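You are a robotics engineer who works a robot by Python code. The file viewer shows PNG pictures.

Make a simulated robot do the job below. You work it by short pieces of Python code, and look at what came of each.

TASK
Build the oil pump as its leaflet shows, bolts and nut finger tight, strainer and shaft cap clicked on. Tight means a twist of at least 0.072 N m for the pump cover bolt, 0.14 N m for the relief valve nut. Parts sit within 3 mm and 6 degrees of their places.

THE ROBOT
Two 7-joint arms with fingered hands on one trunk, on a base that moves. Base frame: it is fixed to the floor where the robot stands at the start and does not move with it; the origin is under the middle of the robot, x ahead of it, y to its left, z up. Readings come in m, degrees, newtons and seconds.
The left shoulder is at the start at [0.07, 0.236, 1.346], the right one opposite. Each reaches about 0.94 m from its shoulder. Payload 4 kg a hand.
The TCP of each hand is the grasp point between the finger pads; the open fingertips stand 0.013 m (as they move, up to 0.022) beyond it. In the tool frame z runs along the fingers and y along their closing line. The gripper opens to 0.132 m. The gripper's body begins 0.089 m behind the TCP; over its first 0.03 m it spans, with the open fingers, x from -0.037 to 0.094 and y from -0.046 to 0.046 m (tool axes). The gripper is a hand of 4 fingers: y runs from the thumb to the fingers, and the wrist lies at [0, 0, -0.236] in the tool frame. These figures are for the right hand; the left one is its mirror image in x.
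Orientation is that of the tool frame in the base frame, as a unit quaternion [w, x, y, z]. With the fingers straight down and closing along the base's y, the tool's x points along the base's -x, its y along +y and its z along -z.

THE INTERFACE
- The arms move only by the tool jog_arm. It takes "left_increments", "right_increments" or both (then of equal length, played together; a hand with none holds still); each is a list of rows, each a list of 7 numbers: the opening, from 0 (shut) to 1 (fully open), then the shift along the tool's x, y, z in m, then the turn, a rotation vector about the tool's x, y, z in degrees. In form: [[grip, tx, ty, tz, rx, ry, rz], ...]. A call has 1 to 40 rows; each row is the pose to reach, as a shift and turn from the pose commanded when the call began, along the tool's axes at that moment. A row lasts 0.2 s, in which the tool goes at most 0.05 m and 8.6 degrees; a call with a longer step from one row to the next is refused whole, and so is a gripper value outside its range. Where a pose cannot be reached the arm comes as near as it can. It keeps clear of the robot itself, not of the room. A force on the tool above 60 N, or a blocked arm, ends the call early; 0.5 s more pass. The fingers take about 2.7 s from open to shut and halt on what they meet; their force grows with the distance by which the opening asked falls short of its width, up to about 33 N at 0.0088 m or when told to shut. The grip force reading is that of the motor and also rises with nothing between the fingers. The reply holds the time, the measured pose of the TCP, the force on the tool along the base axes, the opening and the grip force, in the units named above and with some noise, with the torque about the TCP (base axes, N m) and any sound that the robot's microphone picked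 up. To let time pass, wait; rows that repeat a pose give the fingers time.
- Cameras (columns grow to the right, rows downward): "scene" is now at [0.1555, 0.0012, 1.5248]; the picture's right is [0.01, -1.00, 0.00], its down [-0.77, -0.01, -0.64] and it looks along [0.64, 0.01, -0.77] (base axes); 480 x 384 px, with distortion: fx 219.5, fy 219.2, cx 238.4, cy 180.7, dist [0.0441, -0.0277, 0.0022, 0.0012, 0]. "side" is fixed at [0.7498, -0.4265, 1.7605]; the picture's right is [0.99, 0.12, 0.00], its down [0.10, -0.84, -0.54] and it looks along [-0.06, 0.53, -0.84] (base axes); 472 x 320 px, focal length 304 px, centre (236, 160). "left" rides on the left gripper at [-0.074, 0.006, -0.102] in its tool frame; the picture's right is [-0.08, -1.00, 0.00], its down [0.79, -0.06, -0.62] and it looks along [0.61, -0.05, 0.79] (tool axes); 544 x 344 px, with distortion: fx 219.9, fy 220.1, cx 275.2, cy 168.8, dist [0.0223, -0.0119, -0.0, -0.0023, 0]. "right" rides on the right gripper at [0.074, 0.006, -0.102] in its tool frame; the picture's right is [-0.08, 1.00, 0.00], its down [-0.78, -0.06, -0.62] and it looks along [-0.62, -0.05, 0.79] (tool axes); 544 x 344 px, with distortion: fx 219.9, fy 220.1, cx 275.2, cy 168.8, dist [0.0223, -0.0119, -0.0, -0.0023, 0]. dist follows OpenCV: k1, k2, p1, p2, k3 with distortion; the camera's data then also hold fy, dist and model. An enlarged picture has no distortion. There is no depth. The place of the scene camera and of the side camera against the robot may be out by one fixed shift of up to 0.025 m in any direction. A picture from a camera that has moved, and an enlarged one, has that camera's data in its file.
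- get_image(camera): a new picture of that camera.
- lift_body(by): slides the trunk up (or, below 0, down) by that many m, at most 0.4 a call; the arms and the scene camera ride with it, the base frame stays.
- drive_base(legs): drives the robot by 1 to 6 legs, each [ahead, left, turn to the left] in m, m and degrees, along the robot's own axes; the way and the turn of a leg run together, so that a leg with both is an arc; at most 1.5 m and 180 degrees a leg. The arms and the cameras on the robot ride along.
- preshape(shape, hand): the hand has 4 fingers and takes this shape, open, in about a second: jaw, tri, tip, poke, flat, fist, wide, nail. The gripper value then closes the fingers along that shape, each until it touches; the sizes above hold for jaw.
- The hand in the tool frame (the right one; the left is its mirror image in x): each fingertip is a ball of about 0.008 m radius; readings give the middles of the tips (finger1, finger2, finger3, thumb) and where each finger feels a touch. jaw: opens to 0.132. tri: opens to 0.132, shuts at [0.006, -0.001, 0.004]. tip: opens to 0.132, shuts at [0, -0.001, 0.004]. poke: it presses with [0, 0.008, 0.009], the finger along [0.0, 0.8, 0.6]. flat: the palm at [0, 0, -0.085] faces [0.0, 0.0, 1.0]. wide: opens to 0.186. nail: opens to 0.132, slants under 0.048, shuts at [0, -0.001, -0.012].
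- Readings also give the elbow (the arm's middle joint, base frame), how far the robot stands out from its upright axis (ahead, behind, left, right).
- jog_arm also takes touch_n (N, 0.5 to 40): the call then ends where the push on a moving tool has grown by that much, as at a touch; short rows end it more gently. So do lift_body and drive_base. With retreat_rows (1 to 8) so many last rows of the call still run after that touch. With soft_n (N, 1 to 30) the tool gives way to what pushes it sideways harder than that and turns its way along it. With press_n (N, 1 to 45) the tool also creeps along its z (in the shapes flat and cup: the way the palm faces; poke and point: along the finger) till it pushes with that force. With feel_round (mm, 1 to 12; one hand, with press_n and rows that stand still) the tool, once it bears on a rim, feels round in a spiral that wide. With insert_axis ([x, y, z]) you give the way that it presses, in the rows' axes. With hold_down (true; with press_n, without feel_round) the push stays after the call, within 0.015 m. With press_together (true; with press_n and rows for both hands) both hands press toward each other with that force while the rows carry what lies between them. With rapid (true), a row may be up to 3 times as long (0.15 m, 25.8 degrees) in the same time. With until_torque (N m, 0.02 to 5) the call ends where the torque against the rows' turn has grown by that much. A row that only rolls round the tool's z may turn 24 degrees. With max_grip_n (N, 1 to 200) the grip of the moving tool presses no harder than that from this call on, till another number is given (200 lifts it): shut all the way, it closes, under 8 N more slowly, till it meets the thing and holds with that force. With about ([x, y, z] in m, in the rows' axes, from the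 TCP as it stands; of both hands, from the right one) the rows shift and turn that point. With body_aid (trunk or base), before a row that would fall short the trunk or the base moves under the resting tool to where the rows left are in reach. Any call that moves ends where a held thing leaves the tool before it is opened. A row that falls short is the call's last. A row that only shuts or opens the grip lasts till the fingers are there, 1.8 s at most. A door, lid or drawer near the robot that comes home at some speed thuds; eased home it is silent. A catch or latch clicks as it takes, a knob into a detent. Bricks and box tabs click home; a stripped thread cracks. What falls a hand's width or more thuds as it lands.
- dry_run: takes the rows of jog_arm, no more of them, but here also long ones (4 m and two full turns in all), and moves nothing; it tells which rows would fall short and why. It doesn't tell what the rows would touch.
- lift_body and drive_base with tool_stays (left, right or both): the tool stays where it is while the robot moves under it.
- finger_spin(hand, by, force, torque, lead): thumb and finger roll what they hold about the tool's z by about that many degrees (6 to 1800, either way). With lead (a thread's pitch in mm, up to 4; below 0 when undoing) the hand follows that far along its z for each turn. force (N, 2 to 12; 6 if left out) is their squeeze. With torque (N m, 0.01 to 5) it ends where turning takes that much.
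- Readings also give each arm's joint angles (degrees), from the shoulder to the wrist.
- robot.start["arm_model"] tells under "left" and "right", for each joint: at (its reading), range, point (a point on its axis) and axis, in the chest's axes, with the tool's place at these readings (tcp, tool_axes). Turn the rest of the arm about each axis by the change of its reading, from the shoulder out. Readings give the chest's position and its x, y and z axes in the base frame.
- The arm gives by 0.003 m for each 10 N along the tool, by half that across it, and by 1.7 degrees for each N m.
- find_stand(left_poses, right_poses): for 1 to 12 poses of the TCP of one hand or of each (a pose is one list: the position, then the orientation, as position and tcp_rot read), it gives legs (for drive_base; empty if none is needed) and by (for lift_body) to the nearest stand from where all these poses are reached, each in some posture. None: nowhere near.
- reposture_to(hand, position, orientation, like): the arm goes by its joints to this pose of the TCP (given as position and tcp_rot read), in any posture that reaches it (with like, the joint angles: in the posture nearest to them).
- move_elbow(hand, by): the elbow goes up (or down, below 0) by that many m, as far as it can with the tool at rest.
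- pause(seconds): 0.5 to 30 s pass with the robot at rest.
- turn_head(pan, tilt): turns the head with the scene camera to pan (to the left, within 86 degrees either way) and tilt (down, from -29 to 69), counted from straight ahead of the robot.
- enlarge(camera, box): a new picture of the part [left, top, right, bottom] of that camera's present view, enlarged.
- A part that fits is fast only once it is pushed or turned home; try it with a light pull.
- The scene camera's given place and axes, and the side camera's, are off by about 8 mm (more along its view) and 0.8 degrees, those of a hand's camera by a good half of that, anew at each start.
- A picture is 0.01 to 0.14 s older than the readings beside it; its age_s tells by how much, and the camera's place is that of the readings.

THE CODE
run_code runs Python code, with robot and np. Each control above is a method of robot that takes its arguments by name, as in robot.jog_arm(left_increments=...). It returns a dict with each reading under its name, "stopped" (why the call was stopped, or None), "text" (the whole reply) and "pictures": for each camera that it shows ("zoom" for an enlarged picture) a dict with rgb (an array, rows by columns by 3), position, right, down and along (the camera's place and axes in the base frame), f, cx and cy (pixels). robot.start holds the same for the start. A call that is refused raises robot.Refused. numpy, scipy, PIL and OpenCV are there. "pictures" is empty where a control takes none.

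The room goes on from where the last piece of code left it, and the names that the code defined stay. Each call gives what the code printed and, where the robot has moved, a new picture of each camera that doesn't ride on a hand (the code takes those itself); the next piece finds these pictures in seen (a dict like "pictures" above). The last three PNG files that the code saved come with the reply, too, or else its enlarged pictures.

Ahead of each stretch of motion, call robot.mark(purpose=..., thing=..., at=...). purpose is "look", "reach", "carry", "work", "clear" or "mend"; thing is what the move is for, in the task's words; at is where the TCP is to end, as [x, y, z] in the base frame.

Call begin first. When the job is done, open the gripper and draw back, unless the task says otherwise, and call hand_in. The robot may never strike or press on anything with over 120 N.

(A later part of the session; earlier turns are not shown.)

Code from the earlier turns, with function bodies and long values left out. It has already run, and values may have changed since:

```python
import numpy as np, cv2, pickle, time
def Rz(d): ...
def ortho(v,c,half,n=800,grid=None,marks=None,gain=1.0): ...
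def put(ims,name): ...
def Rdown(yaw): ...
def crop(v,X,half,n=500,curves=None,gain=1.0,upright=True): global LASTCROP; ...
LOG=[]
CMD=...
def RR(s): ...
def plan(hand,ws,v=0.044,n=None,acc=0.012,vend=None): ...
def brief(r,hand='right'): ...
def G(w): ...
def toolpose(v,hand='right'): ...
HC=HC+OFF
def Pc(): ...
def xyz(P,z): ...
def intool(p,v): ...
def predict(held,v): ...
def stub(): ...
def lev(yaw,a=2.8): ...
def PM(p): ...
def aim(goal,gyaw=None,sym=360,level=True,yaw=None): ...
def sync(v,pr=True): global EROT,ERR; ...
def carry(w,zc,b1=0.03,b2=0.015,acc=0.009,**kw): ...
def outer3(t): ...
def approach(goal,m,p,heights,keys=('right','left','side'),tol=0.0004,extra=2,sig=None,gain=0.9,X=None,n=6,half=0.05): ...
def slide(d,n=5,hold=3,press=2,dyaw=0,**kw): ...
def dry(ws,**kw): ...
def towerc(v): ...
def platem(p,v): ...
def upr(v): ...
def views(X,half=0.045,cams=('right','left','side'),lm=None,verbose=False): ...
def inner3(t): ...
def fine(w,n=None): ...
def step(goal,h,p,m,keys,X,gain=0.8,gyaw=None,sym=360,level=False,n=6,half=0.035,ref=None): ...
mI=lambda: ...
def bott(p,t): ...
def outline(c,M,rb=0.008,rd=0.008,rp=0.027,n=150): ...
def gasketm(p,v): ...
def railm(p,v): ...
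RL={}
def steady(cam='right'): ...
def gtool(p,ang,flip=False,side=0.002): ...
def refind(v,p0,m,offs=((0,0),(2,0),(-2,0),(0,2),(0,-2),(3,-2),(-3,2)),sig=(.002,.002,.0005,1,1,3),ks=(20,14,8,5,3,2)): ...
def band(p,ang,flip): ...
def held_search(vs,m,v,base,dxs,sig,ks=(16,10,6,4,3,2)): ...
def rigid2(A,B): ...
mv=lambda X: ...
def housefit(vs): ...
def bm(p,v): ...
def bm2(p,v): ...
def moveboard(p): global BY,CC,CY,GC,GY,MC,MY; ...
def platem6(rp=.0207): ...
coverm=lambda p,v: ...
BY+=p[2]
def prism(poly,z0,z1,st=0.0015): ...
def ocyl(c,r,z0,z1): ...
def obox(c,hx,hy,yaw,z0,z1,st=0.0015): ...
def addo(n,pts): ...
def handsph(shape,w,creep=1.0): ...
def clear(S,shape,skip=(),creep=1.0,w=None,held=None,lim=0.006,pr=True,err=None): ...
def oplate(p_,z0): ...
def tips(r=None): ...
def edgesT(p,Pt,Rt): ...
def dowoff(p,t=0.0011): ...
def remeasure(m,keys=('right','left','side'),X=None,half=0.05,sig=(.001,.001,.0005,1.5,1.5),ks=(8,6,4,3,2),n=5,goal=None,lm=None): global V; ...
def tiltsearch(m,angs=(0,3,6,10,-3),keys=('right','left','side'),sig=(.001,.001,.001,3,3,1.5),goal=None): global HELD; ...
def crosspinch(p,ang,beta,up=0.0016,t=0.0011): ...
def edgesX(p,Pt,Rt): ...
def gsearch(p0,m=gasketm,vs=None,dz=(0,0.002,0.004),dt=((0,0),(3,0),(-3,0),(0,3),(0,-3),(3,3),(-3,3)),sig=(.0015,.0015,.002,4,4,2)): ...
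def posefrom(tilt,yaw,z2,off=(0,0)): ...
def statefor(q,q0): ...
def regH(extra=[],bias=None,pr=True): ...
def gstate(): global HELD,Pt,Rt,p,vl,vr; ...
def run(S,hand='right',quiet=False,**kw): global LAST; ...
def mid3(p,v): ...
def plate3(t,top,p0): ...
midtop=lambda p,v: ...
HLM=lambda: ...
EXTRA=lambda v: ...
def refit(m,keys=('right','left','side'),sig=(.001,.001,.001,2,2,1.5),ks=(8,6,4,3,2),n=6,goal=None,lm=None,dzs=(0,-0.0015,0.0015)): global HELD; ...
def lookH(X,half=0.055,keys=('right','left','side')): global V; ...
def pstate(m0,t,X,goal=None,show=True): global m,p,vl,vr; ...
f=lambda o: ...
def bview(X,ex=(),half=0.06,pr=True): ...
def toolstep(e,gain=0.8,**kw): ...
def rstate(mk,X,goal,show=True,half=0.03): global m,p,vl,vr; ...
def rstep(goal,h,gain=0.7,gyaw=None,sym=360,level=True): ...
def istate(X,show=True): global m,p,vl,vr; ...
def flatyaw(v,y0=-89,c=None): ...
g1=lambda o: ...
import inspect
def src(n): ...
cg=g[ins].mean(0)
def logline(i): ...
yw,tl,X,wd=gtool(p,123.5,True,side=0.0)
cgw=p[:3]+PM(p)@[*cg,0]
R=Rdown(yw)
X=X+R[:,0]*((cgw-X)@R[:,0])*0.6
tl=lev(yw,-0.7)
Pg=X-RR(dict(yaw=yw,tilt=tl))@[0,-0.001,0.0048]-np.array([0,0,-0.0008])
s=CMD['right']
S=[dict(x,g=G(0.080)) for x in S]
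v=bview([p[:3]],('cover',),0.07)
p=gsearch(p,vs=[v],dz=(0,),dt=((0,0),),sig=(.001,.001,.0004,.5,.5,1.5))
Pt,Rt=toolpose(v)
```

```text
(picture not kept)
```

```python
r=fine(dict(P=Pc()+[0,0,-0.0017])); brief(r); tips()
v=bview([p[:3]],('cover',),0.07); p=gsearch(p,vs=[v],dz=(0,),dt=((0,0),),sig=(.001,.001,.0004,.5,.5,1.5)); Pt,Rt=toolpose(v); edgesT(p,Pt,Rt)
yw_,tl_,X_,wd_=gtool(p,123.5); n_=PM(p)@Rz(123.5)@[1,0,0]; zt,zf=((X_+n_*wd_/2-Pt)@Rt)[2],((X_-n_*wd_/2-Pt)@Rt)[2]
if zf<0.0048 and zt>0.0046:
    r=run([dict(CMD['right'],g=G(0.069))],max_grip_n=3); tips()
    v=bview([p[:3]],('cover',),0.07); p=gsearch(p,vs=[v],dz=(0,),dt=((0,0),),sig=(.0015,.0015,.0006,1,1,1.5)); Pt,Rt=toolpose(v); edgesT(p,Pt,Rt)
put([crop(v,p[:3],0.065,800,[gasketm(p,v)],gain=1.4)],'a.png')
```

```text
t348.0 right pos [ 0.8535 -0.1526  0.9023] d [-0.5 -1.1  0.7] yaw -16.1 tilt [-0.7  0.2] F [0.5, 0.4, 0.5] T [0.02, -0.02, -0.02] w 0.0788 gf 0.1 q [  85   46 -104   59  -74    5   31]  
   | right joints allow a turn about the tool's z of: [150.0, -220.0]
tips [[102.9, -11.8], [48.3, 4.9], [103.5, -13.4], [-49.0, 4.3]]
reg [(0.56, 0.48)] ERR [-0.9 -0.1  0.7] vs reading [-0.4  0.9  0. ]
found [  0.8512  -0.1526   0.8966   0.104    0.0787 130.3786] [(0.73, 0.17)]
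top edges in tool [  3.5 -37.1   6.2] [ 3.6 36.1  5.4]
at 348 s; pictures: scene, side, a.png
```

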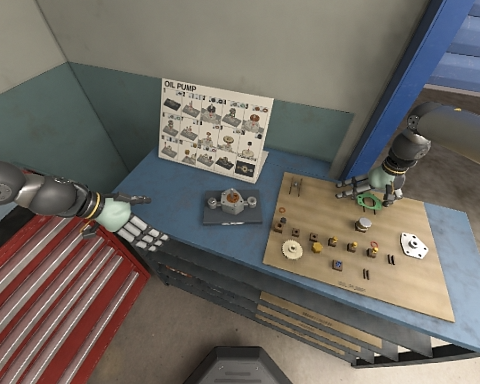

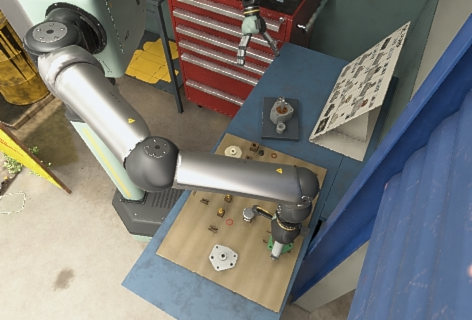

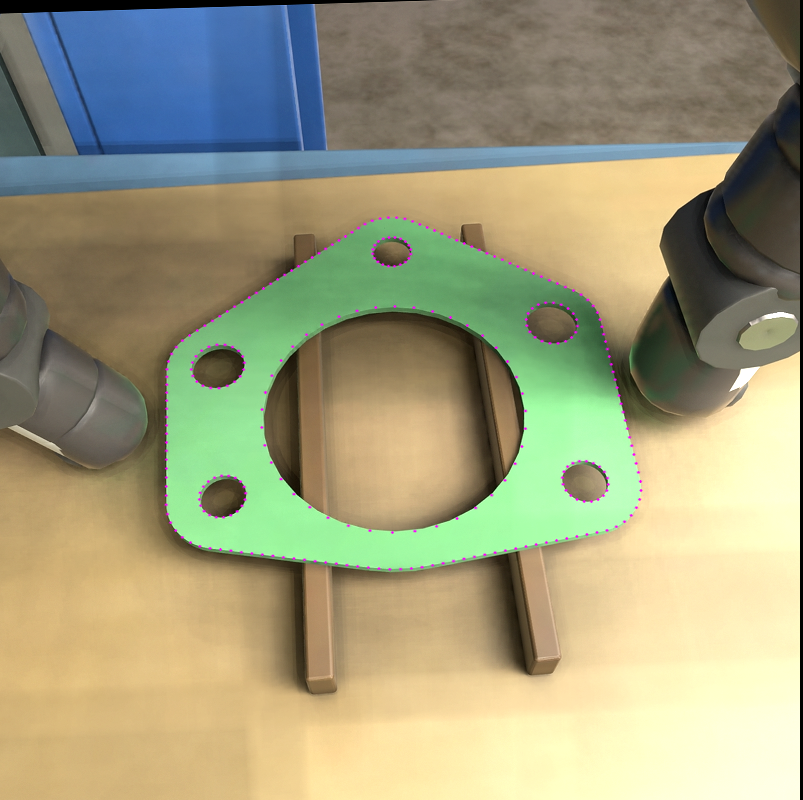

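```python
s=CMD['right']
r=fine(dict(P=Pc()+[0,0,-0.0014],tilt=s['tilt']+lev(s['yaw'],-0.3))); brief(r); tips()
v=bview([p[:3]],('cover',),0.07); p=gsearch(p,vs=[v],dz=(0,),dt=((0,0),),sig=(.001,.001,.0004,.5,.5,1.5)); Pt,Rt=toolpose(v); edgesT(p,Pt,Rt)
yw_,tl_,X_,wd_=gtool(p,123.5); n_=PM(p)@Rz(123.5)@[1,0,0]; zt,zf=((X_+n_*wd_/2-Pt)@Rt)[2],((X_-n_*wd_/2-Pt)@Rt)[2]
if zf<0.0049 and zt>0.0045:
    r=run([dict(CMD['right'],g=G(0.069))],max_grip_n=3); tips()
    v=bview([p[:3]],('cover',),0.07); p=gsearch(p,vs=[v],dz=(0,),dt=((0,0),),sig=(.0015,.0015,.0006,1,1,1.5)); Pt,Rt=toolpose(v); edgesT(p,Pt,Rt)
put([crop(v,p[:3],0.065,800,[gasketm(p,v)],gain=1.4)],'a.png')
```

```text
t348.9 right pos [ 0.8531 -0.1525  0.9018] d [-0.9 -1.   1.6] yaw -16.1 tilt [-0.5  0.1] F [0.9, -0.5, 4.2] T [0.21, -0.04, -0.06] w 0.0785 gf 0.1 q [  85   46 -104   60  -74    5   31]  
   | right_touch: [-, [0.0007, 0.0503, 0.0139], -, -]
   | right joints allow a turn about the tool's z of: [150.0, -220.0]
tips [[102.9, -11.8], [48.3, 4.9], [103.5, -13.4], [-49.0, 4.3]]
reg [(0.51, 0.33)] ERR [-1.3 -0.1  1.5] vs reading [-0.3  0.9 -0. ]
found [  0.8512  -0.1527   0.8964   0.1614  -0.0569 130.3812] [(0.72, 0.18)]
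top edges in tool [  3.1 -37.1   5.7] [ 3.3 36.1  5. ]
at 349 s; pictures: scene, side, a.png
```

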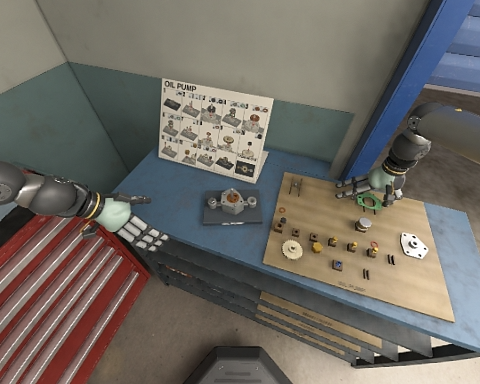

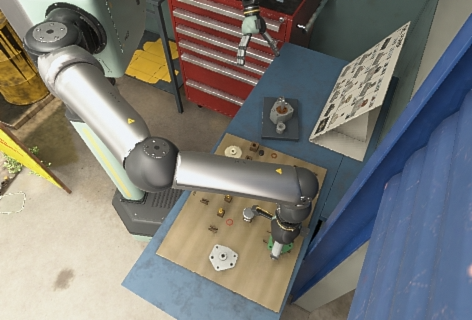

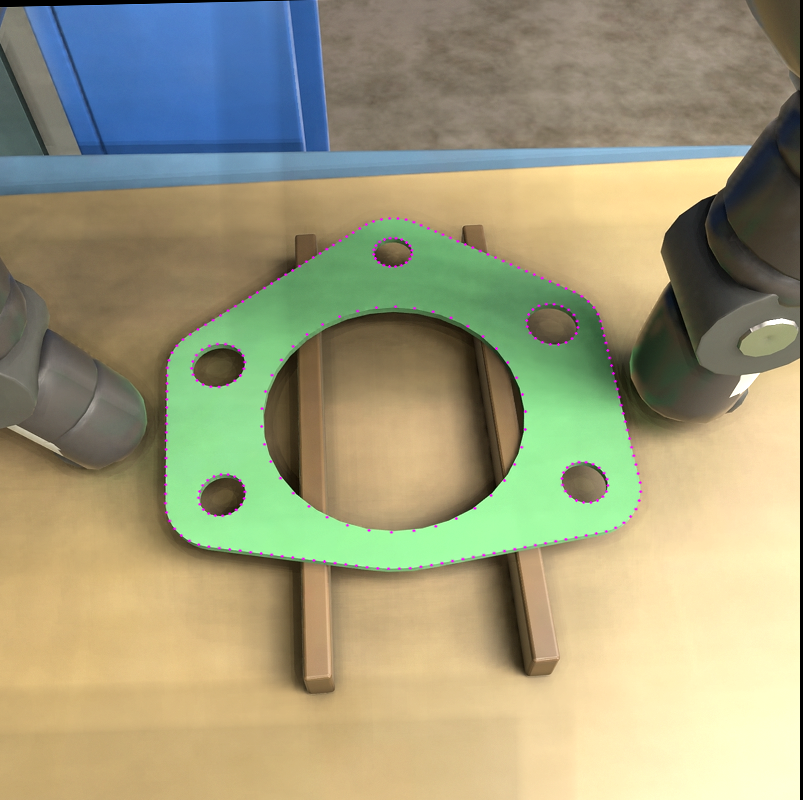

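```python
r=run([dict(CMD['right'],P=Pc()+[0,0,0.0005],g=G(0.069))],max_grip_n=3); tips()
v=bview([p[:3]],('cover',),0.07); p=gsearch(p,vs=[v],dz=(0,),dt=((0,0),),sig=(.002,.002,.0006,1,1,1.5)); Pt,Rt=toolpose(v); edgesT(p,Pt,Rt)
put([crop(v,p[:3],0.065,800,[gasketm(p,v)],gain=1.4)],'a.png')
```

```text
t350.2 right pos [ 0.8531 -0.1522  0.9018] d [-0.9 -0.7  1.1] yaw -16.1 tilt [-0.7  0.1] F [0.0, 0.9, 1.6] T [0.11, -0.05, 0.02] w 0.0699 gf 2.9 q [  85   46 -104   59  -74    5   31]  
   | right_touch: [-, [0.0001, 0.0421, 0.0103], -, [0.0002, -0.0364, 0.0055]]
   | right joints allow a turn about the tool's z of: [150.0, -220.0]
tips [[93.3, -3.8], [44.1, 3.9], [94.3, -4.6], [-43.3, 3.9]]
reg [(0.49, 0.45)] ERR [-1.2  0.2  0.9] vs reading [-0.3  0.9 -0.1]
found [  0.8516  -0.1515   0.8966   0.5274  -0.1584 130.0609] [(0.69, 0.21)]
top edges in tool [  3.3 -36.2   5.8] [ 2.9 37.   4.3]
at 350 s; pictures: scene, side, a.png
```

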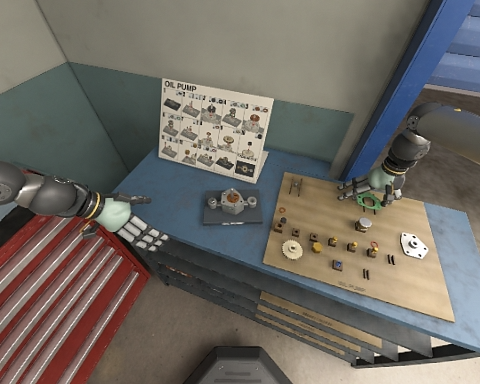

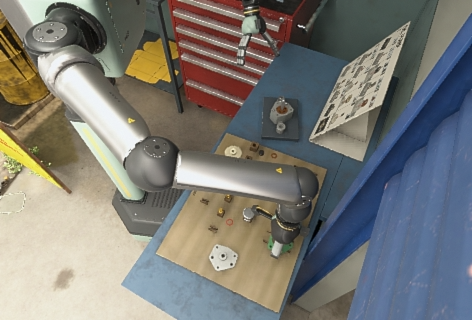

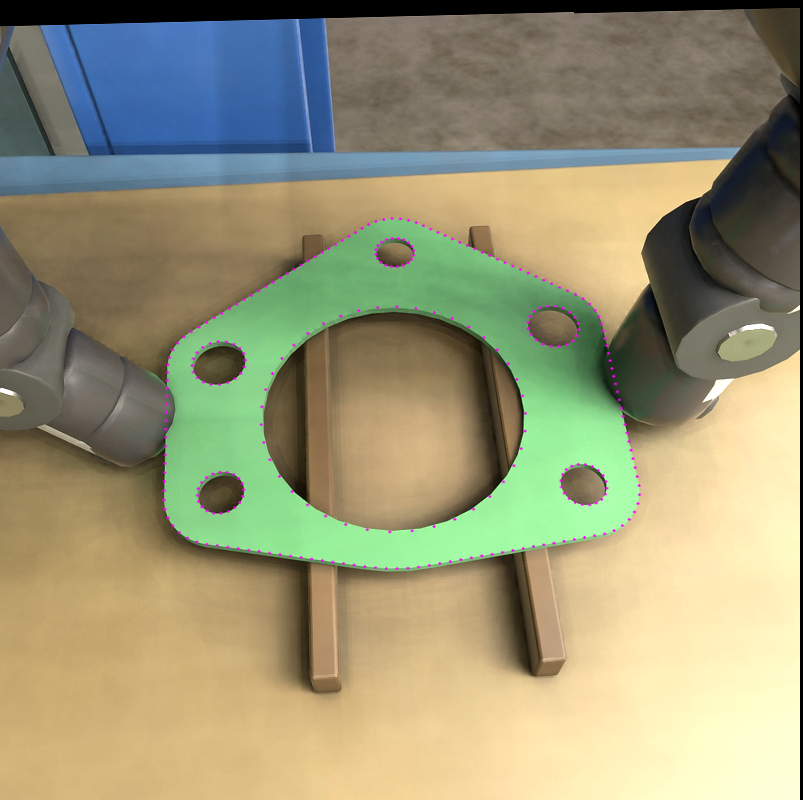

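```python
HELD=intool(p,v); s=CMD['right']
robot.mark(purpose='carry',thing='gasket',at=[HC[0],HC[1],0.945])
r=run([dict(s,P=s['P']+[0,0,z*0.001]) for z in (1,3.5,8,14,19,22)]); tips()
v=bview([p[:3]+[0,0,0.01]],('cover',),0.08); p=gsearch(predict(HELD,v),vs=[v],dz=(0,),dt=((0,0),(3,0),(-3,0)),sig=(.001,.001,.001,3,3,1.5)); Pt,Rt=toolpose(v); edgesT(p,Pt,Rt)
put([crop(v,p[:3],0.065,800,[gasketm(p,v)],gain=1.4)],'a.png')
```

```text
t351.7 right pos [ 0.8534 -0.1502  0.9135] d [0. 0. 0.] yaw -16.1 tilt [-0.9  0.1] F [0.3, -0.4, 0.2] T [-0.01, 0.02, 0.06] w 0.0683 gf 0.1 q [  88   46 -108   61  -73    7   33] STOP: stopped in row 6 (right hand): the held thing left the tool; the commanded pose is now the measured one
   | right joints allow a turn about the tool's z of: [140.0, -220.0]
   | stopped in row 6 (right hand): the held thing left the tool; the commanded pose is now the measured one
tips [[102.4, -12.5], [42.5, 5.2], [102.0, -12.0], [-43.3, 3.9]]
reg [(0.38, 0.31)] ERR [ 0.2 -1.5 -1. ] vs reading [ 0.2 -1.5 -1. ]
found [  0.8532  -0.1519   0.9075   4.4678  -0.9825 129.801 ] [(0.06, 0.35)]
top edges in tool [  2.7 -35.8   8.3] [ 1.9 37.   1.4]
at 352 s; pictures: scene, side, a.png
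```

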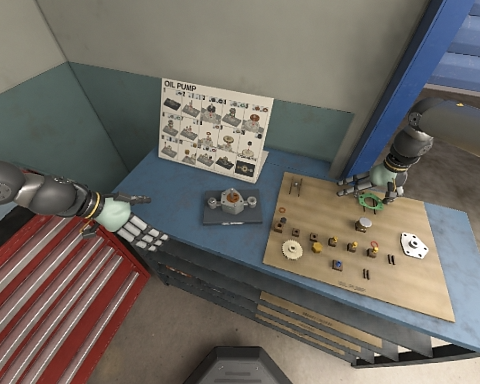

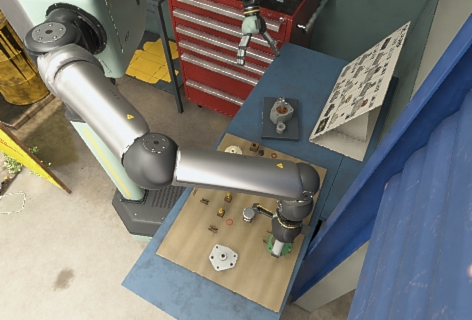

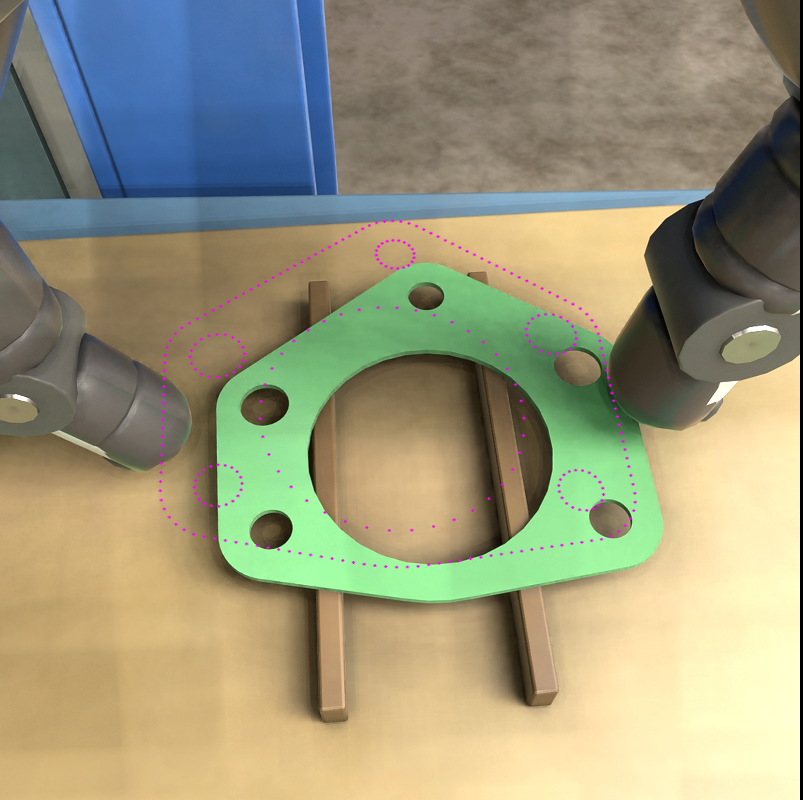

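```python
v=bview([[0.851,-0.155,0.8966]],('cover',),0.075)
p=refind(v,[0.8516,-0.155,0.8966,0,0,130],gasketm,offs=[(a,b) for a in (-3,0,3) for b in (-4,0,4)])
cgw=p[:3]+PM(p)@[*cg,0]
for k in ('B1','B2'): print(k,((cgw-RL[k][:3])@Rz(BY))*1000)
yw,tl,X,wd=gtool(p,123.5,True,side=0.0); print(yw,X,wd); stub()
```

```text
reg [(0.45, 0.47)] ERR [ 0.2 -1.4 -0.8] vs reading [ 0.2 -1.4 -0.8]
found [  0.8502  -0.1573   0.8965   0.0753  -0.0278 130.2121] [(0.71, 0.16)]
B1 [  6.3961 -20.0249   1.6221]
B2 [ 6.688  11.6124  1.5689]
-16.28790413588229 [ 0.8504 -0.1564  0.8965] 0.07327877488432054
at 352 s; pictures: a.png
```

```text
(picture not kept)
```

```python
robot.mark(purpose='mend',thing='gasket',at=[0.852,-0.156,0.902])
R=Rdown(yw); X=X+R[:,0]*((cgw-X)@R[:,0])
tl=lev(yw,0.5)
Pg=X-RR(dict(yaw=yw,tilt=tl))@[0,-0.0005,0.0050]-np.array([-0.0005,-0.0004,0])
s=CMD['right']
S=[dict(s,g=G(0.079))]+plan('right',[dict(P=Pg+[0,0,0.0004],yaw=yw,tilt=tl,g=G(0.079))],v=0.005,acc=0.0015)
S=[dict(x,g=G(0.079)) for x in S]
r=run(S,max_grip_n=8); tips()
v=bview([p[:3]],('cover',),0.07); p=gsearch(p,vs=[v],dz=(0,),dt=((0,0),),sig=(.001,.001,.0004,.5,.5,1.5)); Pt,Rt=toolpose(v); edgesT(p,Pt,Rt); print((cgw-Pt)@Rt*1000); stub()
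```

```text
t353.8 right pos [ 0.8564 -0.1577  0.9027] d [ 1.4 -0.9  0.8] yaw -16.1 tilt [ 0.2 -0.1] F [-0.6, 0.2, 0.4] T [-0.01, -0.05, 0.01] w 0.0773 gf 0.1 q [  87   46 -108   59  -72    8   31]  
   | right joints allow a turn about the tool's z of: [150.0, -220.0]
tips [[102.4, -12.5], [46.5, 5.0], [102.0, -12.0], [-49.3, 3.8]]
reg [(0.5, 0.55)] ERR [ 0.5 -1.3 -0.2] vs reading [-0.9 -0.4 -1. ]
found [  0.8502  -0.1573   0.8964   0.1256  -0.0188 130.183 ] [(0.74, 0.19)]
top edges in tool [  7.4 -36.4   5.1] [ 7.3 36.7  5.3]
[ 1.231  -1.6356  5.1832]
at 354 s; pictures: scene, side, a.png
```

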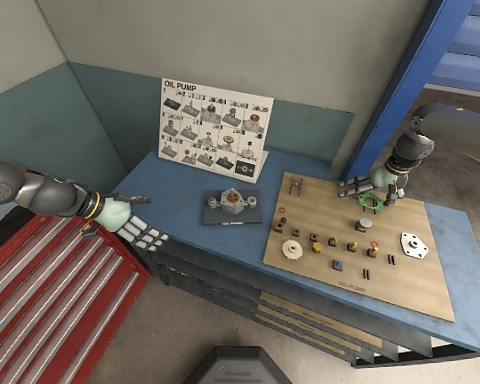

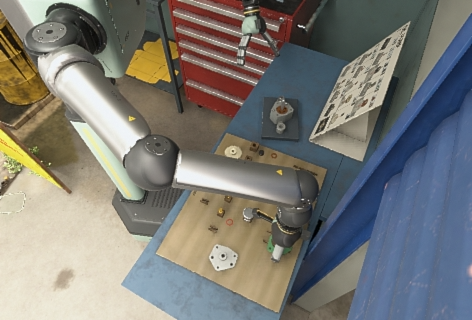

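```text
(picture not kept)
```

```python
r=run([dict(CMD['right'],g=G(0.069))],max_grip_n=8); tips()
v=bview([p[:3]],('cover',),0.07); p=gsearch(p,vs=[v],dz=(0,),dt=((0,0),),sig=(.002,.002,.0006,1,1,1.5)); Pt,Rt=toolpose(v); edgesT(p,Pt,Rt)
put([crop(v,p[:3],0.065,800,[gasketm(p,v)],gain=1.4)],'a.png')
```

```text
t355.1 right pos [ 0.8555 -0.1585  0.9033] d [ 0.5 -1.7  1.4] yaw -16.1 tilt [ 0.4 -0.2] F [-1.3, 1.0, 1.7] T [0.01, 0.04, -0.01] w 0.0682 gf 2.9 q [  87   46 -108   58  -72    9   31]  
   | left_mean force: [0.02, 0.09, -0.25]
   | right_mean force: [-0.31, 0.05, 0.52]
   | right_touch: [-, [0.0005, 0.0352, 0.0046], -, [-0.0002, -0.038, 0.0075]]
   | right joints allow a turn about the tool's z of: [150.0, -220.0]
tips [[90.8, -2.4], [40.5, 5.0], [93.8, -5.3], [-45.3, 3.7]]
reg [(0.54, 0.35)] ERR [ 0.3 -1.7  0.8] vs reading [-0.2  0.1 -0.6]
found [  0.8496  -0.1598   0.8971   2.3363  -0.5707 130.0503] [(0.66, 0.17)]
top edges in tool [  7.2 -38.5   6.7] [ 7.  34.6  4.4]
at 355 s; pictures: scene, side, a.png
```

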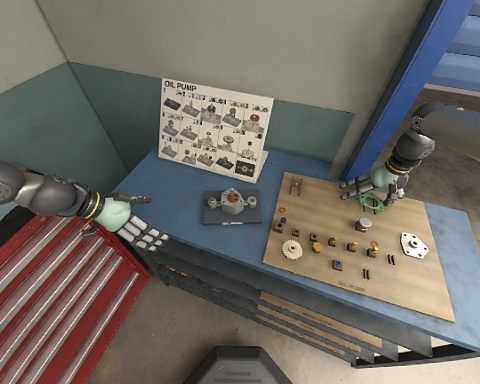

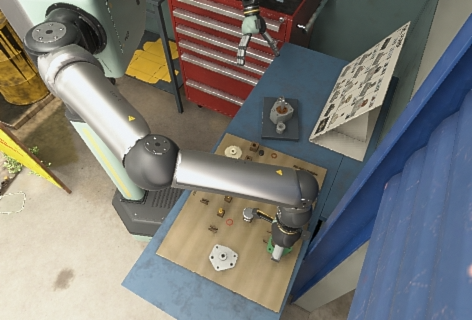

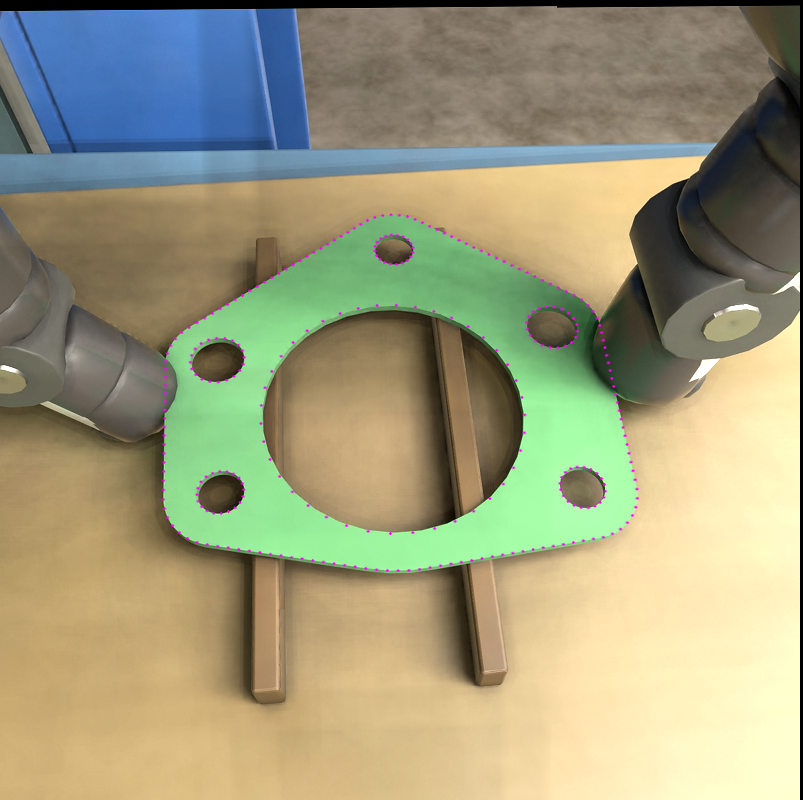

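```python
s=CMD['right']; s1=dict(s,g=G(0.076)); tl=s['tilt']+lev(s['yaw'],0.85)
S=[s1]+[dict(s1,P=s['P']+[0,0,-0.0011*f],tilt=s['tilt']+(tl-s['tilt'])*f) for f in (0.3,0.7,1,1,1)]
r=run(S); tips()
v=bview([p[:3]],('cover',),0.07); p=gsearch([p[0],p[1],0.8965,0,0,p[5]],vs=[v],dz=(0,),dt=((0,0),),sig=(.002,.002,.0004,.5,.5,1.5)); Pt,Rt=toolpose(v); edgesT(p,Pt,Rt); cgw=p[:3]+PM(p)@[*cg,0]; print((cgw-Pt)@Rt*1000); stub()
for k in ('B1','B2'): print(k,((cgw-RL[k][:3])@Rz(BY))*1000)
```

```text
t357.2 right pos [ 0.8549 -0.1583  0.9023] d [-0.1 -1.5  1.5] yaw -16.1 tilt [ 0.9 -0.5] F [0.3, -0.4, 2.2] T [-0.15, 0.02, 0.04] w 0.0763 gf 0.1 q [  87   46 -107   59  -71    9   31]  
   | left_mean force: [0.12, 0.18, 0.09]
   | right_mean force: [0.28, 0.19, 2.87]
   | right_touch: [-, -, -, [0.0032, -0.0545, 0.013]]
   | right joints allow a turn about the tool's z of: [150.0, -220.0]
tips [[102.1, -10.8], [46.0, 5.5], [99.5, -10.1], [-47.4, 2.4]]
reg [(0.57, 0.3)] ERR [-0.1 -1.2  0.5] vs reading [ 0.   0.3 -1.1]
found [  0.8502  -0.1588   0.8966   0.246    0.0696 130.0562] [(0.74, 0.14)]
top edges in tool [  6.4 -37.9   4. ] [ 6.2 35.3  5.2]
[ 0.2103 -3.0901  4.5965]
B1 [  6.874  -21.4625   1.7251]
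B2 [ 7.1659 10.1748  1.6718]
at 357 s; pictures: scene, side, a.png
```

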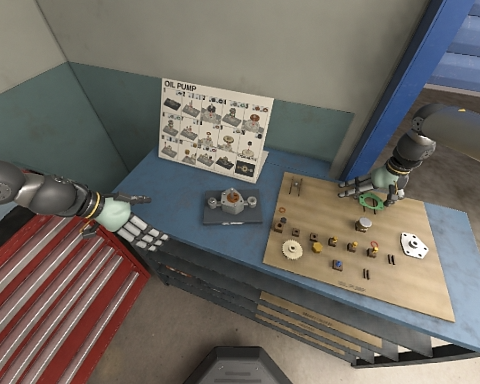

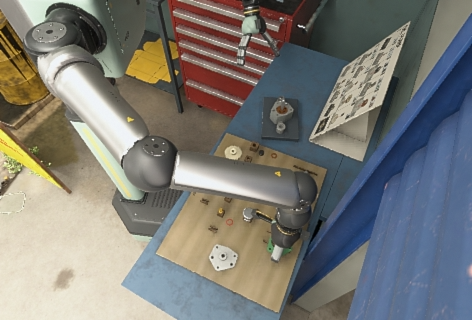

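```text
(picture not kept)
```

```python
r=run([dict(CMD['right'],P=Pc()+[0,0,0.0005],g=G(0.069))],max_grip_n=8); tips()
v=bview([p[:3]],('cover',),0.07); p=gsearch(p,vs=[v],dz=(0,),dt=((0,0),),sig=(.002,.002,.0006,1,1,1.5)); Pt,Rt=toolpose(v); edgesT(p,Pt,Rt); stub()
```

```text
t358.3 right pos [ 0.8549 -0.1579  0.9016] d [-0.1 -1.1  0.3] yaw -16.1 tilt [ 0.7 -0.5] F [0.3, -1.4, 1.7] T [-0.16, 0.08, 0.03] w 0.0694 gf 2.3 q [  87   46 -107   59  -71    9   31]  
   | right_touch: [-, [-0.0005, 0.0346, 0.0059], -, [0.0009, -0.0439, 0.0088]]
   | right joints allow a turn about the tool's z of: [150.0, -220.0]
tips [[91.4, -2.7], [40.9, 4.6], [90.3, -1.8], [-45.7, 4.5]]
reg [(0.36, 0.39)] ERR [-0.8 -1.9 -0. ] vs reading [-0.7 -0.8 -0.3]
found [  0.8497  -0.1604   0.8964   0.1061  -0.1148 130.1935] [(0.69, 0.2)]
top edges in tool [  6.  -38.7   4.3] [ 5.7 34.5  5.4]
at 358 s; pictures: scene, side, a.png
```

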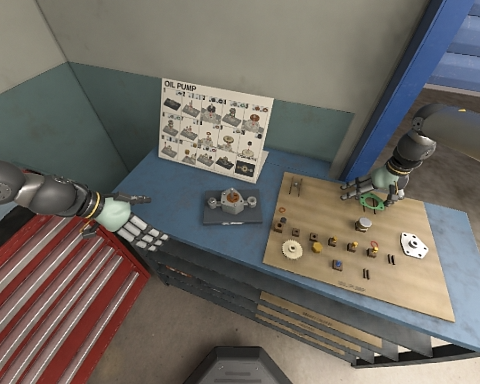

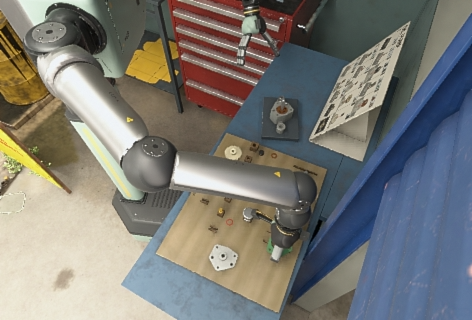

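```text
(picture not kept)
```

```python
s=CMD['right']; robot.mark(purpose='carry',thing='gasket',at=[HC[0],HC[1],0.945])
r=run([dict(s,P=s['P']+[0,0,z*0.001]) for z in (0.3,0.7,1.2,1.6)]); tips()
v=bview([p[:3]],('cover',),0.07); p=gsearch(p,vs=[v],dz=(0,0.001),dt=((0,0),),sig=(.002,.002,.001,1.5,1.5,1.5)); Pt,Rt=toolpose(v); edgesT(p,Pt,Rt); stub()
```

```text
t359.6 right pos [ 0.8548 -0.1582  0.902 ] d [-0.2 -1.4 -0.9] yaw -16.2 tilt [ 1.1 -0.6] F [0.0, -0.8, 0.6] T [-0.06, -0.02, 0.0] w 0.0698 gf 3.4 q [  87   46 -107   59  -71    9   31]  
   | right_touch: [-, [-0.0005, 0.0355, 0.0056], -, [0.0005, -0.0386, 0.0054]]
   | right joints allow a turn about the tool's z of: [150.0, -220.0]
tips [[93.3, -4.8], [42.3, 5.4], [93.5, -5.2], [-45.7, 4.5]]
reg [(0.47, 0.4)] ERR [-1.1 -2.2 -1. ] vs reading [-0.9 -0.7 -0.2]
found [  0.8495  -0.16     0.8966   0.2748   0.0083 130.186 ] [(0.7, 0.15)]
top edges in tool [  6.1 -38.    4.4] [ 5.8 35.1  5.9]
at 360 s; pictures: scene, side, a.png
```

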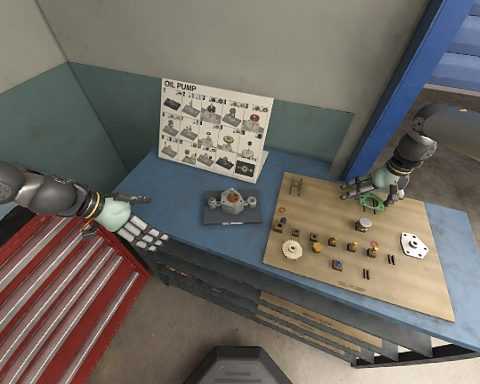

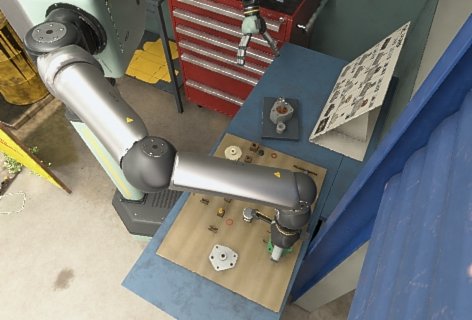

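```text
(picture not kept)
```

```python
s=CMD['right']
r=run([dict(s,P=s['P']+[0,0,z*0.001]) for z in (0.2,0.5,1.0,1.5,2.0,2.5)]); tips()
v=bview([p[:3]],('cover',),0.07); p=gsearch(p,vs=[v],dz=(0,0.001,0.002),dt=((0,0),(2,0),(-2,0)),sig=(.002,.002,.001,1.5,1.5,1.5)); Pt,Rt=toolpose(v); edgesT(p,Pt,Rt); stub()
```

```text
t361.3 right pos [ 0.8553 -0.1577  0.9045] d [ 0.3 -0.9 -0.9] yaw -16.2 tilt [ 1.1 -0.6] F [0.6, -1.6, -0.1] T [0.03, 0.04, 0.0] w 0.0688 gf 0.6 q [  87   47 -107   59  -71    9   31]  
   | right_touch: [-, [0.0002, 0.0372, 0.0099], -, [-0.0002, -0.036, 0.0034]]
   | right joints allow a turn about the tool's z of: [150.0, -220.0]
tips [[95.4, -6.4], [42.3, 5.4], [97.1, -8.3], [-45.4, 3.8]]
reg [(0.41, 0.4)] ERR [-0.8 -1.9 -0.5] vs reading [-1.1 -1.   0.4]
found [  0.8505  -0.1586   0.8979  -2.9771   0.9804 129.7806] [(0.69, 0.17)]
top edges in tool [  6.  -36.6   4.1] [ 5.3 36.3  9.8]
at 361 s; pictures: scene, side, a.png
```

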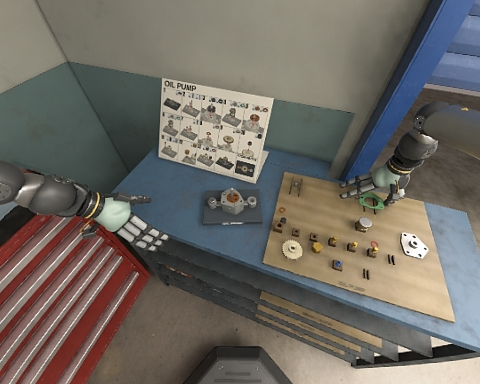

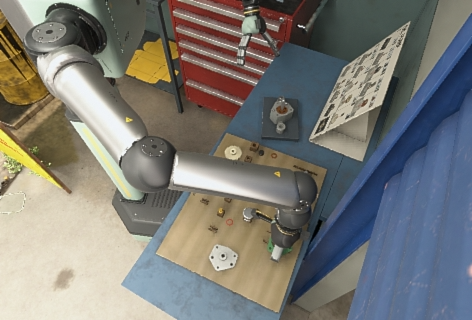

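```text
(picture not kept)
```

```python
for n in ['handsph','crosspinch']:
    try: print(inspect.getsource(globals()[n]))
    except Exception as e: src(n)
nm,X,r=handsph('nail',0.006,0.3)
for a,b,c in zip(nm,X,r): print(a,np.round(b*1000,1),round(c*1000,1))
for i in range(74,94):
    logline(i)
```

```text
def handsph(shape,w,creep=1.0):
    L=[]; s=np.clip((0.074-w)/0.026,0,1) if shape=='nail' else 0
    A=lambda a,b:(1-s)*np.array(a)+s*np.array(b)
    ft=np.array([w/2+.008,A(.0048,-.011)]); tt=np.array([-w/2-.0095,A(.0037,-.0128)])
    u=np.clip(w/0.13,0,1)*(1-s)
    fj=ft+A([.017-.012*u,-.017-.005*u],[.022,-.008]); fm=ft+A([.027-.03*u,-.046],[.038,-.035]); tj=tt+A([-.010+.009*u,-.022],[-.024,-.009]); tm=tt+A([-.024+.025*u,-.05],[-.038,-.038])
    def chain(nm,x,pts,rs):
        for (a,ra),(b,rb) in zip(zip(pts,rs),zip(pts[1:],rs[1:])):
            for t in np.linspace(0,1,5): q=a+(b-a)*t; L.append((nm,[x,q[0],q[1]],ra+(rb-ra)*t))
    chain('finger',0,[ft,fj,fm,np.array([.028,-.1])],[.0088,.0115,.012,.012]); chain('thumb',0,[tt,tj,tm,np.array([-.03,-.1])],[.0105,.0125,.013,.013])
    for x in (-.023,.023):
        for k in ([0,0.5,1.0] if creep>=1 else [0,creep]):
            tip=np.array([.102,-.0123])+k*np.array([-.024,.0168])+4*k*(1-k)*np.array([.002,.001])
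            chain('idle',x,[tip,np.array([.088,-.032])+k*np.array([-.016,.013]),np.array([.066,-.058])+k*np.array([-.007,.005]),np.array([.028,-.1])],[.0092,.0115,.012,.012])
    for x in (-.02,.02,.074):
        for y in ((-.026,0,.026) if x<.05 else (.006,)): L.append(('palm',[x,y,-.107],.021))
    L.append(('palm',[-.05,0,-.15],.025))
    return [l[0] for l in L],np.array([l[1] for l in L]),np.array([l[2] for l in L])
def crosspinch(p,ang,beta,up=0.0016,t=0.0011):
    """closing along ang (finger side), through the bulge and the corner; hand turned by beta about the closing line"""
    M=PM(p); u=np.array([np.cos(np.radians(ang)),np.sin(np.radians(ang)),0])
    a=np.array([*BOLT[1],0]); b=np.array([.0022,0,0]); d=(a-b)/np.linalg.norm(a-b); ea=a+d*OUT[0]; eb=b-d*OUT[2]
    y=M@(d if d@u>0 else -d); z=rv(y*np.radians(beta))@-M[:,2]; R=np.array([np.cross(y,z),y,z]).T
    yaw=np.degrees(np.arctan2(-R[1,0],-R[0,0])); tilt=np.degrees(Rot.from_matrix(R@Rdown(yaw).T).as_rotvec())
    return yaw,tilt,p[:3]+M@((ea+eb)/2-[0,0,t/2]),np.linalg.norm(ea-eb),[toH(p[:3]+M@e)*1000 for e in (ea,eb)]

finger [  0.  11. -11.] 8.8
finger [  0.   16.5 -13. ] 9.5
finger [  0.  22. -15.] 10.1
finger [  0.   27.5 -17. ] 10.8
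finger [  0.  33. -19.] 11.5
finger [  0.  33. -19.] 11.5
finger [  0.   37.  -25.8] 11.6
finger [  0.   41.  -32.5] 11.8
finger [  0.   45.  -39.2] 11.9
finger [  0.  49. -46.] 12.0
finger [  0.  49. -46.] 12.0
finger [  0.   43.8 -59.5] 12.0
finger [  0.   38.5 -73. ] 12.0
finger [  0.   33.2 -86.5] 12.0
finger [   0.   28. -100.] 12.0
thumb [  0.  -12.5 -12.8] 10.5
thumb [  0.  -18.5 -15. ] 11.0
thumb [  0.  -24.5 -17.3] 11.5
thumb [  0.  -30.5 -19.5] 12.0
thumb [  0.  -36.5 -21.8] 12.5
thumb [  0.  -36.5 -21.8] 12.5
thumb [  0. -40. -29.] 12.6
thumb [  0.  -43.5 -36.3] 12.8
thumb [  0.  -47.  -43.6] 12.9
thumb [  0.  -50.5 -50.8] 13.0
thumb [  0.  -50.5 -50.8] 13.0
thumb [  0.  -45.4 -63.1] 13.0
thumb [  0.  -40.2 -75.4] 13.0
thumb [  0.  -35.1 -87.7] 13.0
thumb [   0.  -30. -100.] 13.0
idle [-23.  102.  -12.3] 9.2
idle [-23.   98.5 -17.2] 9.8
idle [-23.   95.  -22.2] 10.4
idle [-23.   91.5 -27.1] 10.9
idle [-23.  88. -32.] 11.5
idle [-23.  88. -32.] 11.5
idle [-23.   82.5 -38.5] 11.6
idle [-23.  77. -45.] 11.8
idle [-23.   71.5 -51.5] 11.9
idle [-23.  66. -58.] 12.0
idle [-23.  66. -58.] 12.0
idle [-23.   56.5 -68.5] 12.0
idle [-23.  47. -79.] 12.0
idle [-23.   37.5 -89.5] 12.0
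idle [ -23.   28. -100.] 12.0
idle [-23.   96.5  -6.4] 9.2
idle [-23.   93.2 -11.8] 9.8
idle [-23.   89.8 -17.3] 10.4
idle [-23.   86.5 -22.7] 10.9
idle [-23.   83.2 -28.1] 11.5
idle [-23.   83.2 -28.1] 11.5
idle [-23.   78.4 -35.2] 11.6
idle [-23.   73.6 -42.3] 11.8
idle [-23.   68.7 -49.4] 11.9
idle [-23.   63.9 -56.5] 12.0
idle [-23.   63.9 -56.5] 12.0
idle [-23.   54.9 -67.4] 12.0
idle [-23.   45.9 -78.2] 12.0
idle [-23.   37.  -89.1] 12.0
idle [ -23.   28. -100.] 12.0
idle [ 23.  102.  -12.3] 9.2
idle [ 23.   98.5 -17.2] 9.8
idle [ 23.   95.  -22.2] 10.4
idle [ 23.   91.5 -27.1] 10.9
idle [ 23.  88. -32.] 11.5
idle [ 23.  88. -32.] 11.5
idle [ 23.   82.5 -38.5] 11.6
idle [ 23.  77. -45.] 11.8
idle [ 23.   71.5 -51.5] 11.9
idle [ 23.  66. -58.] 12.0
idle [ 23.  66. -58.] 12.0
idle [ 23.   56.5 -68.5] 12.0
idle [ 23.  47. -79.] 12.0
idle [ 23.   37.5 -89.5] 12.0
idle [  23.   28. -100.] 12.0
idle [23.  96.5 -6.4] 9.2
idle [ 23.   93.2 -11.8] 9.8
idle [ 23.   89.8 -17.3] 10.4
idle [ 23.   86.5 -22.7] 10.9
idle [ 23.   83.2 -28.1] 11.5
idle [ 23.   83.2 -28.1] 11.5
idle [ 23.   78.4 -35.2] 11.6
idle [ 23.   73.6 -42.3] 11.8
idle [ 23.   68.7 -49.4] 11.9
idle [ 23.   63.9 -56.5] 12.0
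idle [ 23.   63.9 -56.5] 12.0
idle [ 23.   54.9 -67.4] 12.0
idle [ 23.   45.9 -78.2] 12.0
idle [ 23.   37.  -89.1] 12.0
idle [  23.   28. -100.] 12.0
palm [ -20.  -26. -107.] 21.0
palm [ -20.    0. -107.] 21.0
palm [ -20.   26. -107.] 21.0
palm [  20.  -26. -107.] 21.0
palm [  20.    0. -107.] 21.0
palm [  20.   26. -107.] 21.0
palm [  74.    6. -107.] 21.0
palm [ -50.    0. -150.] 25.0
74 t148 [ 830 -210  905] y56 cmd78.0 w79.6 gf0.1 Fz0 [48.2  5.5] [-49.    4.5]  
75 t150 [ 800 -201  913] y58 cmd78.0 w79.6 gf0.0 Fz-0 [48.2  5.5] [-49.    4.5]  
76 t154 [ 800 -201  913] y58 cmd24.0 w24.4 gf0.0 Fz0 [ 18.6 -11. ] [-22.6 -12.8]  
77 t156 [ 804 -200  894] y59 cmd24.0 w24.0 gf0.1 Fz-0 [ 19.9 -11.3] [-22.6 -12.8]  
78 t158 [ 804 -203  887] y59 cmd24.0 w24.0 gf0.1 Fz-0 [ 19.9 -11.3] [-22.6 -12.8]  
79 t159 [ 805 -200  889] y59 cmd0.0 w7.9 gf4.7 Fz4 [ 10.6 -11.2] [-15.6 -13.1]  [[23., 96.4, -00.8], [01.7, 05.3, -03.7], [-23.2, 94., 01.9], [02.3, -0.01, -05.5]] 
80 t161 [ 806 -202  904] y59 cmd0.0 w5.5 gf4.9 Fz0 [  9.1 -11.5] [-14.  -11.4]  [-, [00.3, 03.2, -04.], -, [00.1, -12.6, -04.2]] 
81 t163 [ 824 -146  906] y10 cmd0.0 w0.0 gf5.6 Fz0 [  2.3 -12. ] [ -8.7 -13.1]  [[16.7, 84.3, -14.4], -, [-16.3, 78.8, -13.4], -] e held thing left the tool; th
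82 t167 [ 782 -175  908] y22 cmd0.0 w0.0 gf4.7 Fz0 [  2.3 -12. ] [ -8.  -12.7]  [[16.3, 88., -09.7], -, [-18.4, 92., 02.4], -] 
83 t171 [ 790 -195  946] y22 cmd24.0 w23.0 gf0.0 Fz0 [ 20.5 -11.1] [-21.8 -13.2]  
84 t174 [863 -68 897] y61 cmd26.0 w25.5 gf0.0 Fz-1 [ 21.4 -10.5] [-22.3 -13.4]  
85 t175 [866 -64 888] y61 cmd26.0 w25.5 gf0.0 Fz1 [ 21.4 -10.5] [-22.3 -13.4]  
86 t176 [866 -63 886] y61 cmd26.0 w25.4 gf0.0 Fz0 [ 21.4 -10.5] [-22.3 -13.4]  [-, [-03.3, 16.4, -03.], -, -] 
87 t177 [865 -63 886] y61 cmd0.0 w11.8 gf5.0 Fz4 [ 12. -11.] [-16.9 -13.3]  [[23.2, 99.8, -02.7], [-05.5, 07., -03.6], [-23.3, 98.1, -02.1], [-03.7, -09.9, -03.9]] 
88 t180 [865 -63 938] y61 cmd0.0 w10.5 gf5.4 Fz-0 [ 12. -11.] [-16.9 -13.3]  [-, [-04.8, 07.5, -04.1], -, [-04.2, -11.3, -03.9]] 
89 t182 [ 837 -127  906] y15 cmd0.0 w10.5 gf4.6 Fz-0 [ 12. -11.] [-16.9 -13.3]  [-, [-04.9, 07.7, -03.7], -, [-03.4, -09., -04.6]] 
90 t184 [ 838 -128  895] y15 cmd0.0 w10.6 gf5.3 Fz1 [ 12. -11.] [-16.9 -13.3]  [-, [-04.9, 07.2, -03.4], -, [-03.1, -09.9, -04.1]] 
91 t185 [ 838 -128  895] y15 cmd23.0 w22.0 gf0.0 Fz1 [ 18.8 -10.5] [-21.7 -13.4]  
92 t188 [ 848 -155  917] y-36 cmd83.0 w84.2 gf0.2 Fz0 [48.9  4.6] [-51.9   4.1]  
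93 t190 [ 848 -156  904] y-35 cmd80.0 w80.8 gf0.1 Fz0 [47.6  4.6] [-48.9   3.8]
at 361 s; pictures: none, as the robot has not moved
```

```python
robot.mark(purpose='mend',thing='gasket',at=[0.855,-0.158,0.902])
s=CMD['right']; print(s); s1=dict(s,g=G(0.077)); tl=lev(s['yaw'],-0.85); Pn=xyz(s['P']+[0,0.0012,0],0.9014)
S=[s1]+[dict(s1,P=s['P']+(Pn-s['P'])*f,tilt=s['tilt']+(tl-s['tilt'])*f) for f in (0.2,0.5,0.8,1,1,1)]
r=run(S); tips()
def gm(p0,dt=((0,0),),dz=(0,),sig=(.002,.002,.0005,1.5,1.5,1.5)):
    global v,Pt,Rt
    v=bview([p0[:3]],('cover',),0.07); p=gsearch(p0,vs=[v],dz=dz,dt=dt,sig=sig); Pt,Rt=toolpose(v); edgesT(p,Pt,Rt); cgw=p[:3]+PM(p)@[*cg,0]; print('cg in tool',(cgw-Pt)@Rt*1000,'from B2',((cgw-RL['B2'][:3])@Rz(BY))*1000); stub(); return p
p=gm([p[0],p[1],0.8965,0,0,p[5]],sig=(.002,.002,.0004,.5,.5,1.5))
```

```text
{'P': array([ 0.855 , -0.1568,  0.9054]), 'yaw': -16.28790413588229, 'tilt': array([ 1.2958, -0.3786,  0.    ]), 'g': 0.5227272727272727}
t363.7 right pos [ 0.8546 -0.1579  0.9033] d [-0.4 -2.3  1.9] yaw -16.1 tilt [-0.8 -0. ] F [0.6, -0.6, 1.1] T [0.05, -0.02, 0.02] w 0.0773 gf 0.1 q [  87   45 -108   59  -72    8   31]  
   | left_mean force: [0.04, -0.36, -0.21]
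   | right_mean force: [-0.06, -0.2, 1.18]
   | right_touch: [-, [0.0007, 0.0478, 0.014], -, -]
   | right joints allow a turn about the tool's z of: [150.0, -220.0]
tips [[99.3, -9.6], [45.8, 4.9], [99.9, -11.0], [-47.5, 4.2]]
reg [(0.51, 0.29)] ERR [-0.1 -1.9  0.6] vs reading [ 0.3  0.5 -1.3]
found [  0.8506  -0.1587   0.8965   0.0209   0.0295 129.6288] [(0.74, 0.17)]
top edges in tool [  6.1 -38.    6. ] [ 5.5 35.1  5. ]
cg in tool [-0.2978 -3.2801  5.5786] from B2 [ 7.4836 10.382   1.5759]
at 364 s; pictures: scene, side, a.png
```

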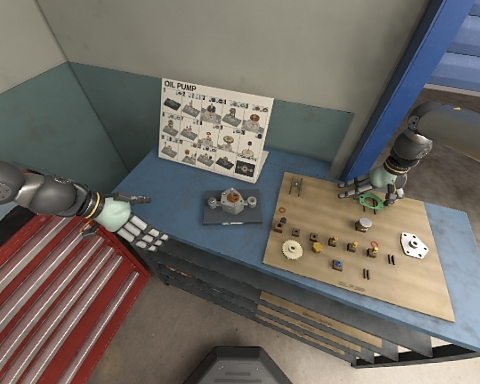

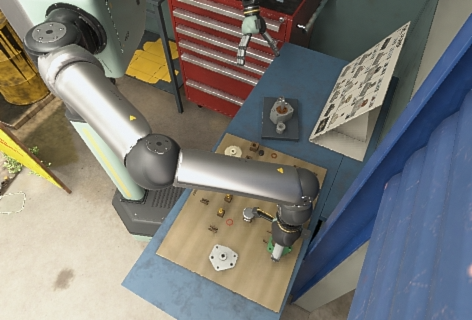

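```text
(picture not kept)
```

```python
s=dict(CMD['right'],g=G(0.069))
def rock(s,a,y=0.042,dz=0): return dict(s,P=s['P']+[0,0,dz-y*np.radians(a)],tilt=s['tilt']+lev(s['yaw'],a))
r=run([s]+[rock(s,1.3*f) for f in (0.35,0.7,1)],max_grip_n=8); tips()
p=gm(p,dt=((0,0),(2,0)))
```

```text
t365.2 right pos [ 0.8549 -0.1582  0.9032] d [0. 0. 0.] yaw -16.1 tilt [-0.8  0.1] F [-0.7, -0.2, 0.6] T [0.03, 0.01, -0.01] w 0.0679 gf 0.0 q [  87   45 -108   58  -72    8   31] STOP: stopped in row 3 (right hand): the held thing left the tool; the commanded pose is now the measured one
   | right_touch: [-, [0.0012, 0.044, 0.0134], -, -]
   | right joints allow a turn about the tool's z of: [150.0, -220.0]
   | stopped in row 3 (right hand): the held thing left the tool; the commanded pose is now the measured one
tips [[101.9, -11.6], [41.6, 5.3], [103.2, -11.8], [-43.5, 2.5]]
reg [(0.43, 0.17)] ERR [ 0.3  0.5 -1.2] vs reading [ 0.3  0.5 -1.2]
found [  0.8505  -0.1608   0.8976   8.9876  -3.6806 129.1948] [(0.25, 1.01)]
top edges in tool [  6.2 -39.2  11. ] [ 5.  32.7 -2.4]
cg in tool [-0.4467 -5.1195  4.5706] from B2 [7.9963 8.3484 2.6197]
at 365 s; pictures: scene, side, a.png
```

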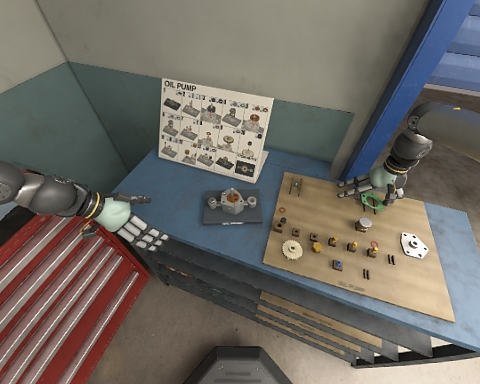

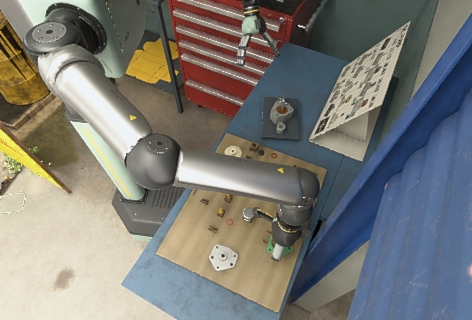

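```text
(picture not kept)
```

```python
p=gsearch([p[0],p[1],0.8985,0,0,p[5]],vs=[v],dz=(0,0.002),dt=((0,0),(6,-2),(9,-3),(12,-4),(15,-5)),sig=(.003,.003,.002,4,4,2)); edgesT(p,Pt,Rt)
put([crop(v,p[:3],0.065,800,[gasketm(p,v)],gain=1.4)],'a.png')
```

```text
found [  0.85    -0.1609   0.899   11.8292  -3.7116 129.9226] [(0.71, 0.18)]
top edges in tool [  6.3 -39.2  11.3] [ 5.9 32.  -5.5]
at 365 s; pictures: a.png
```

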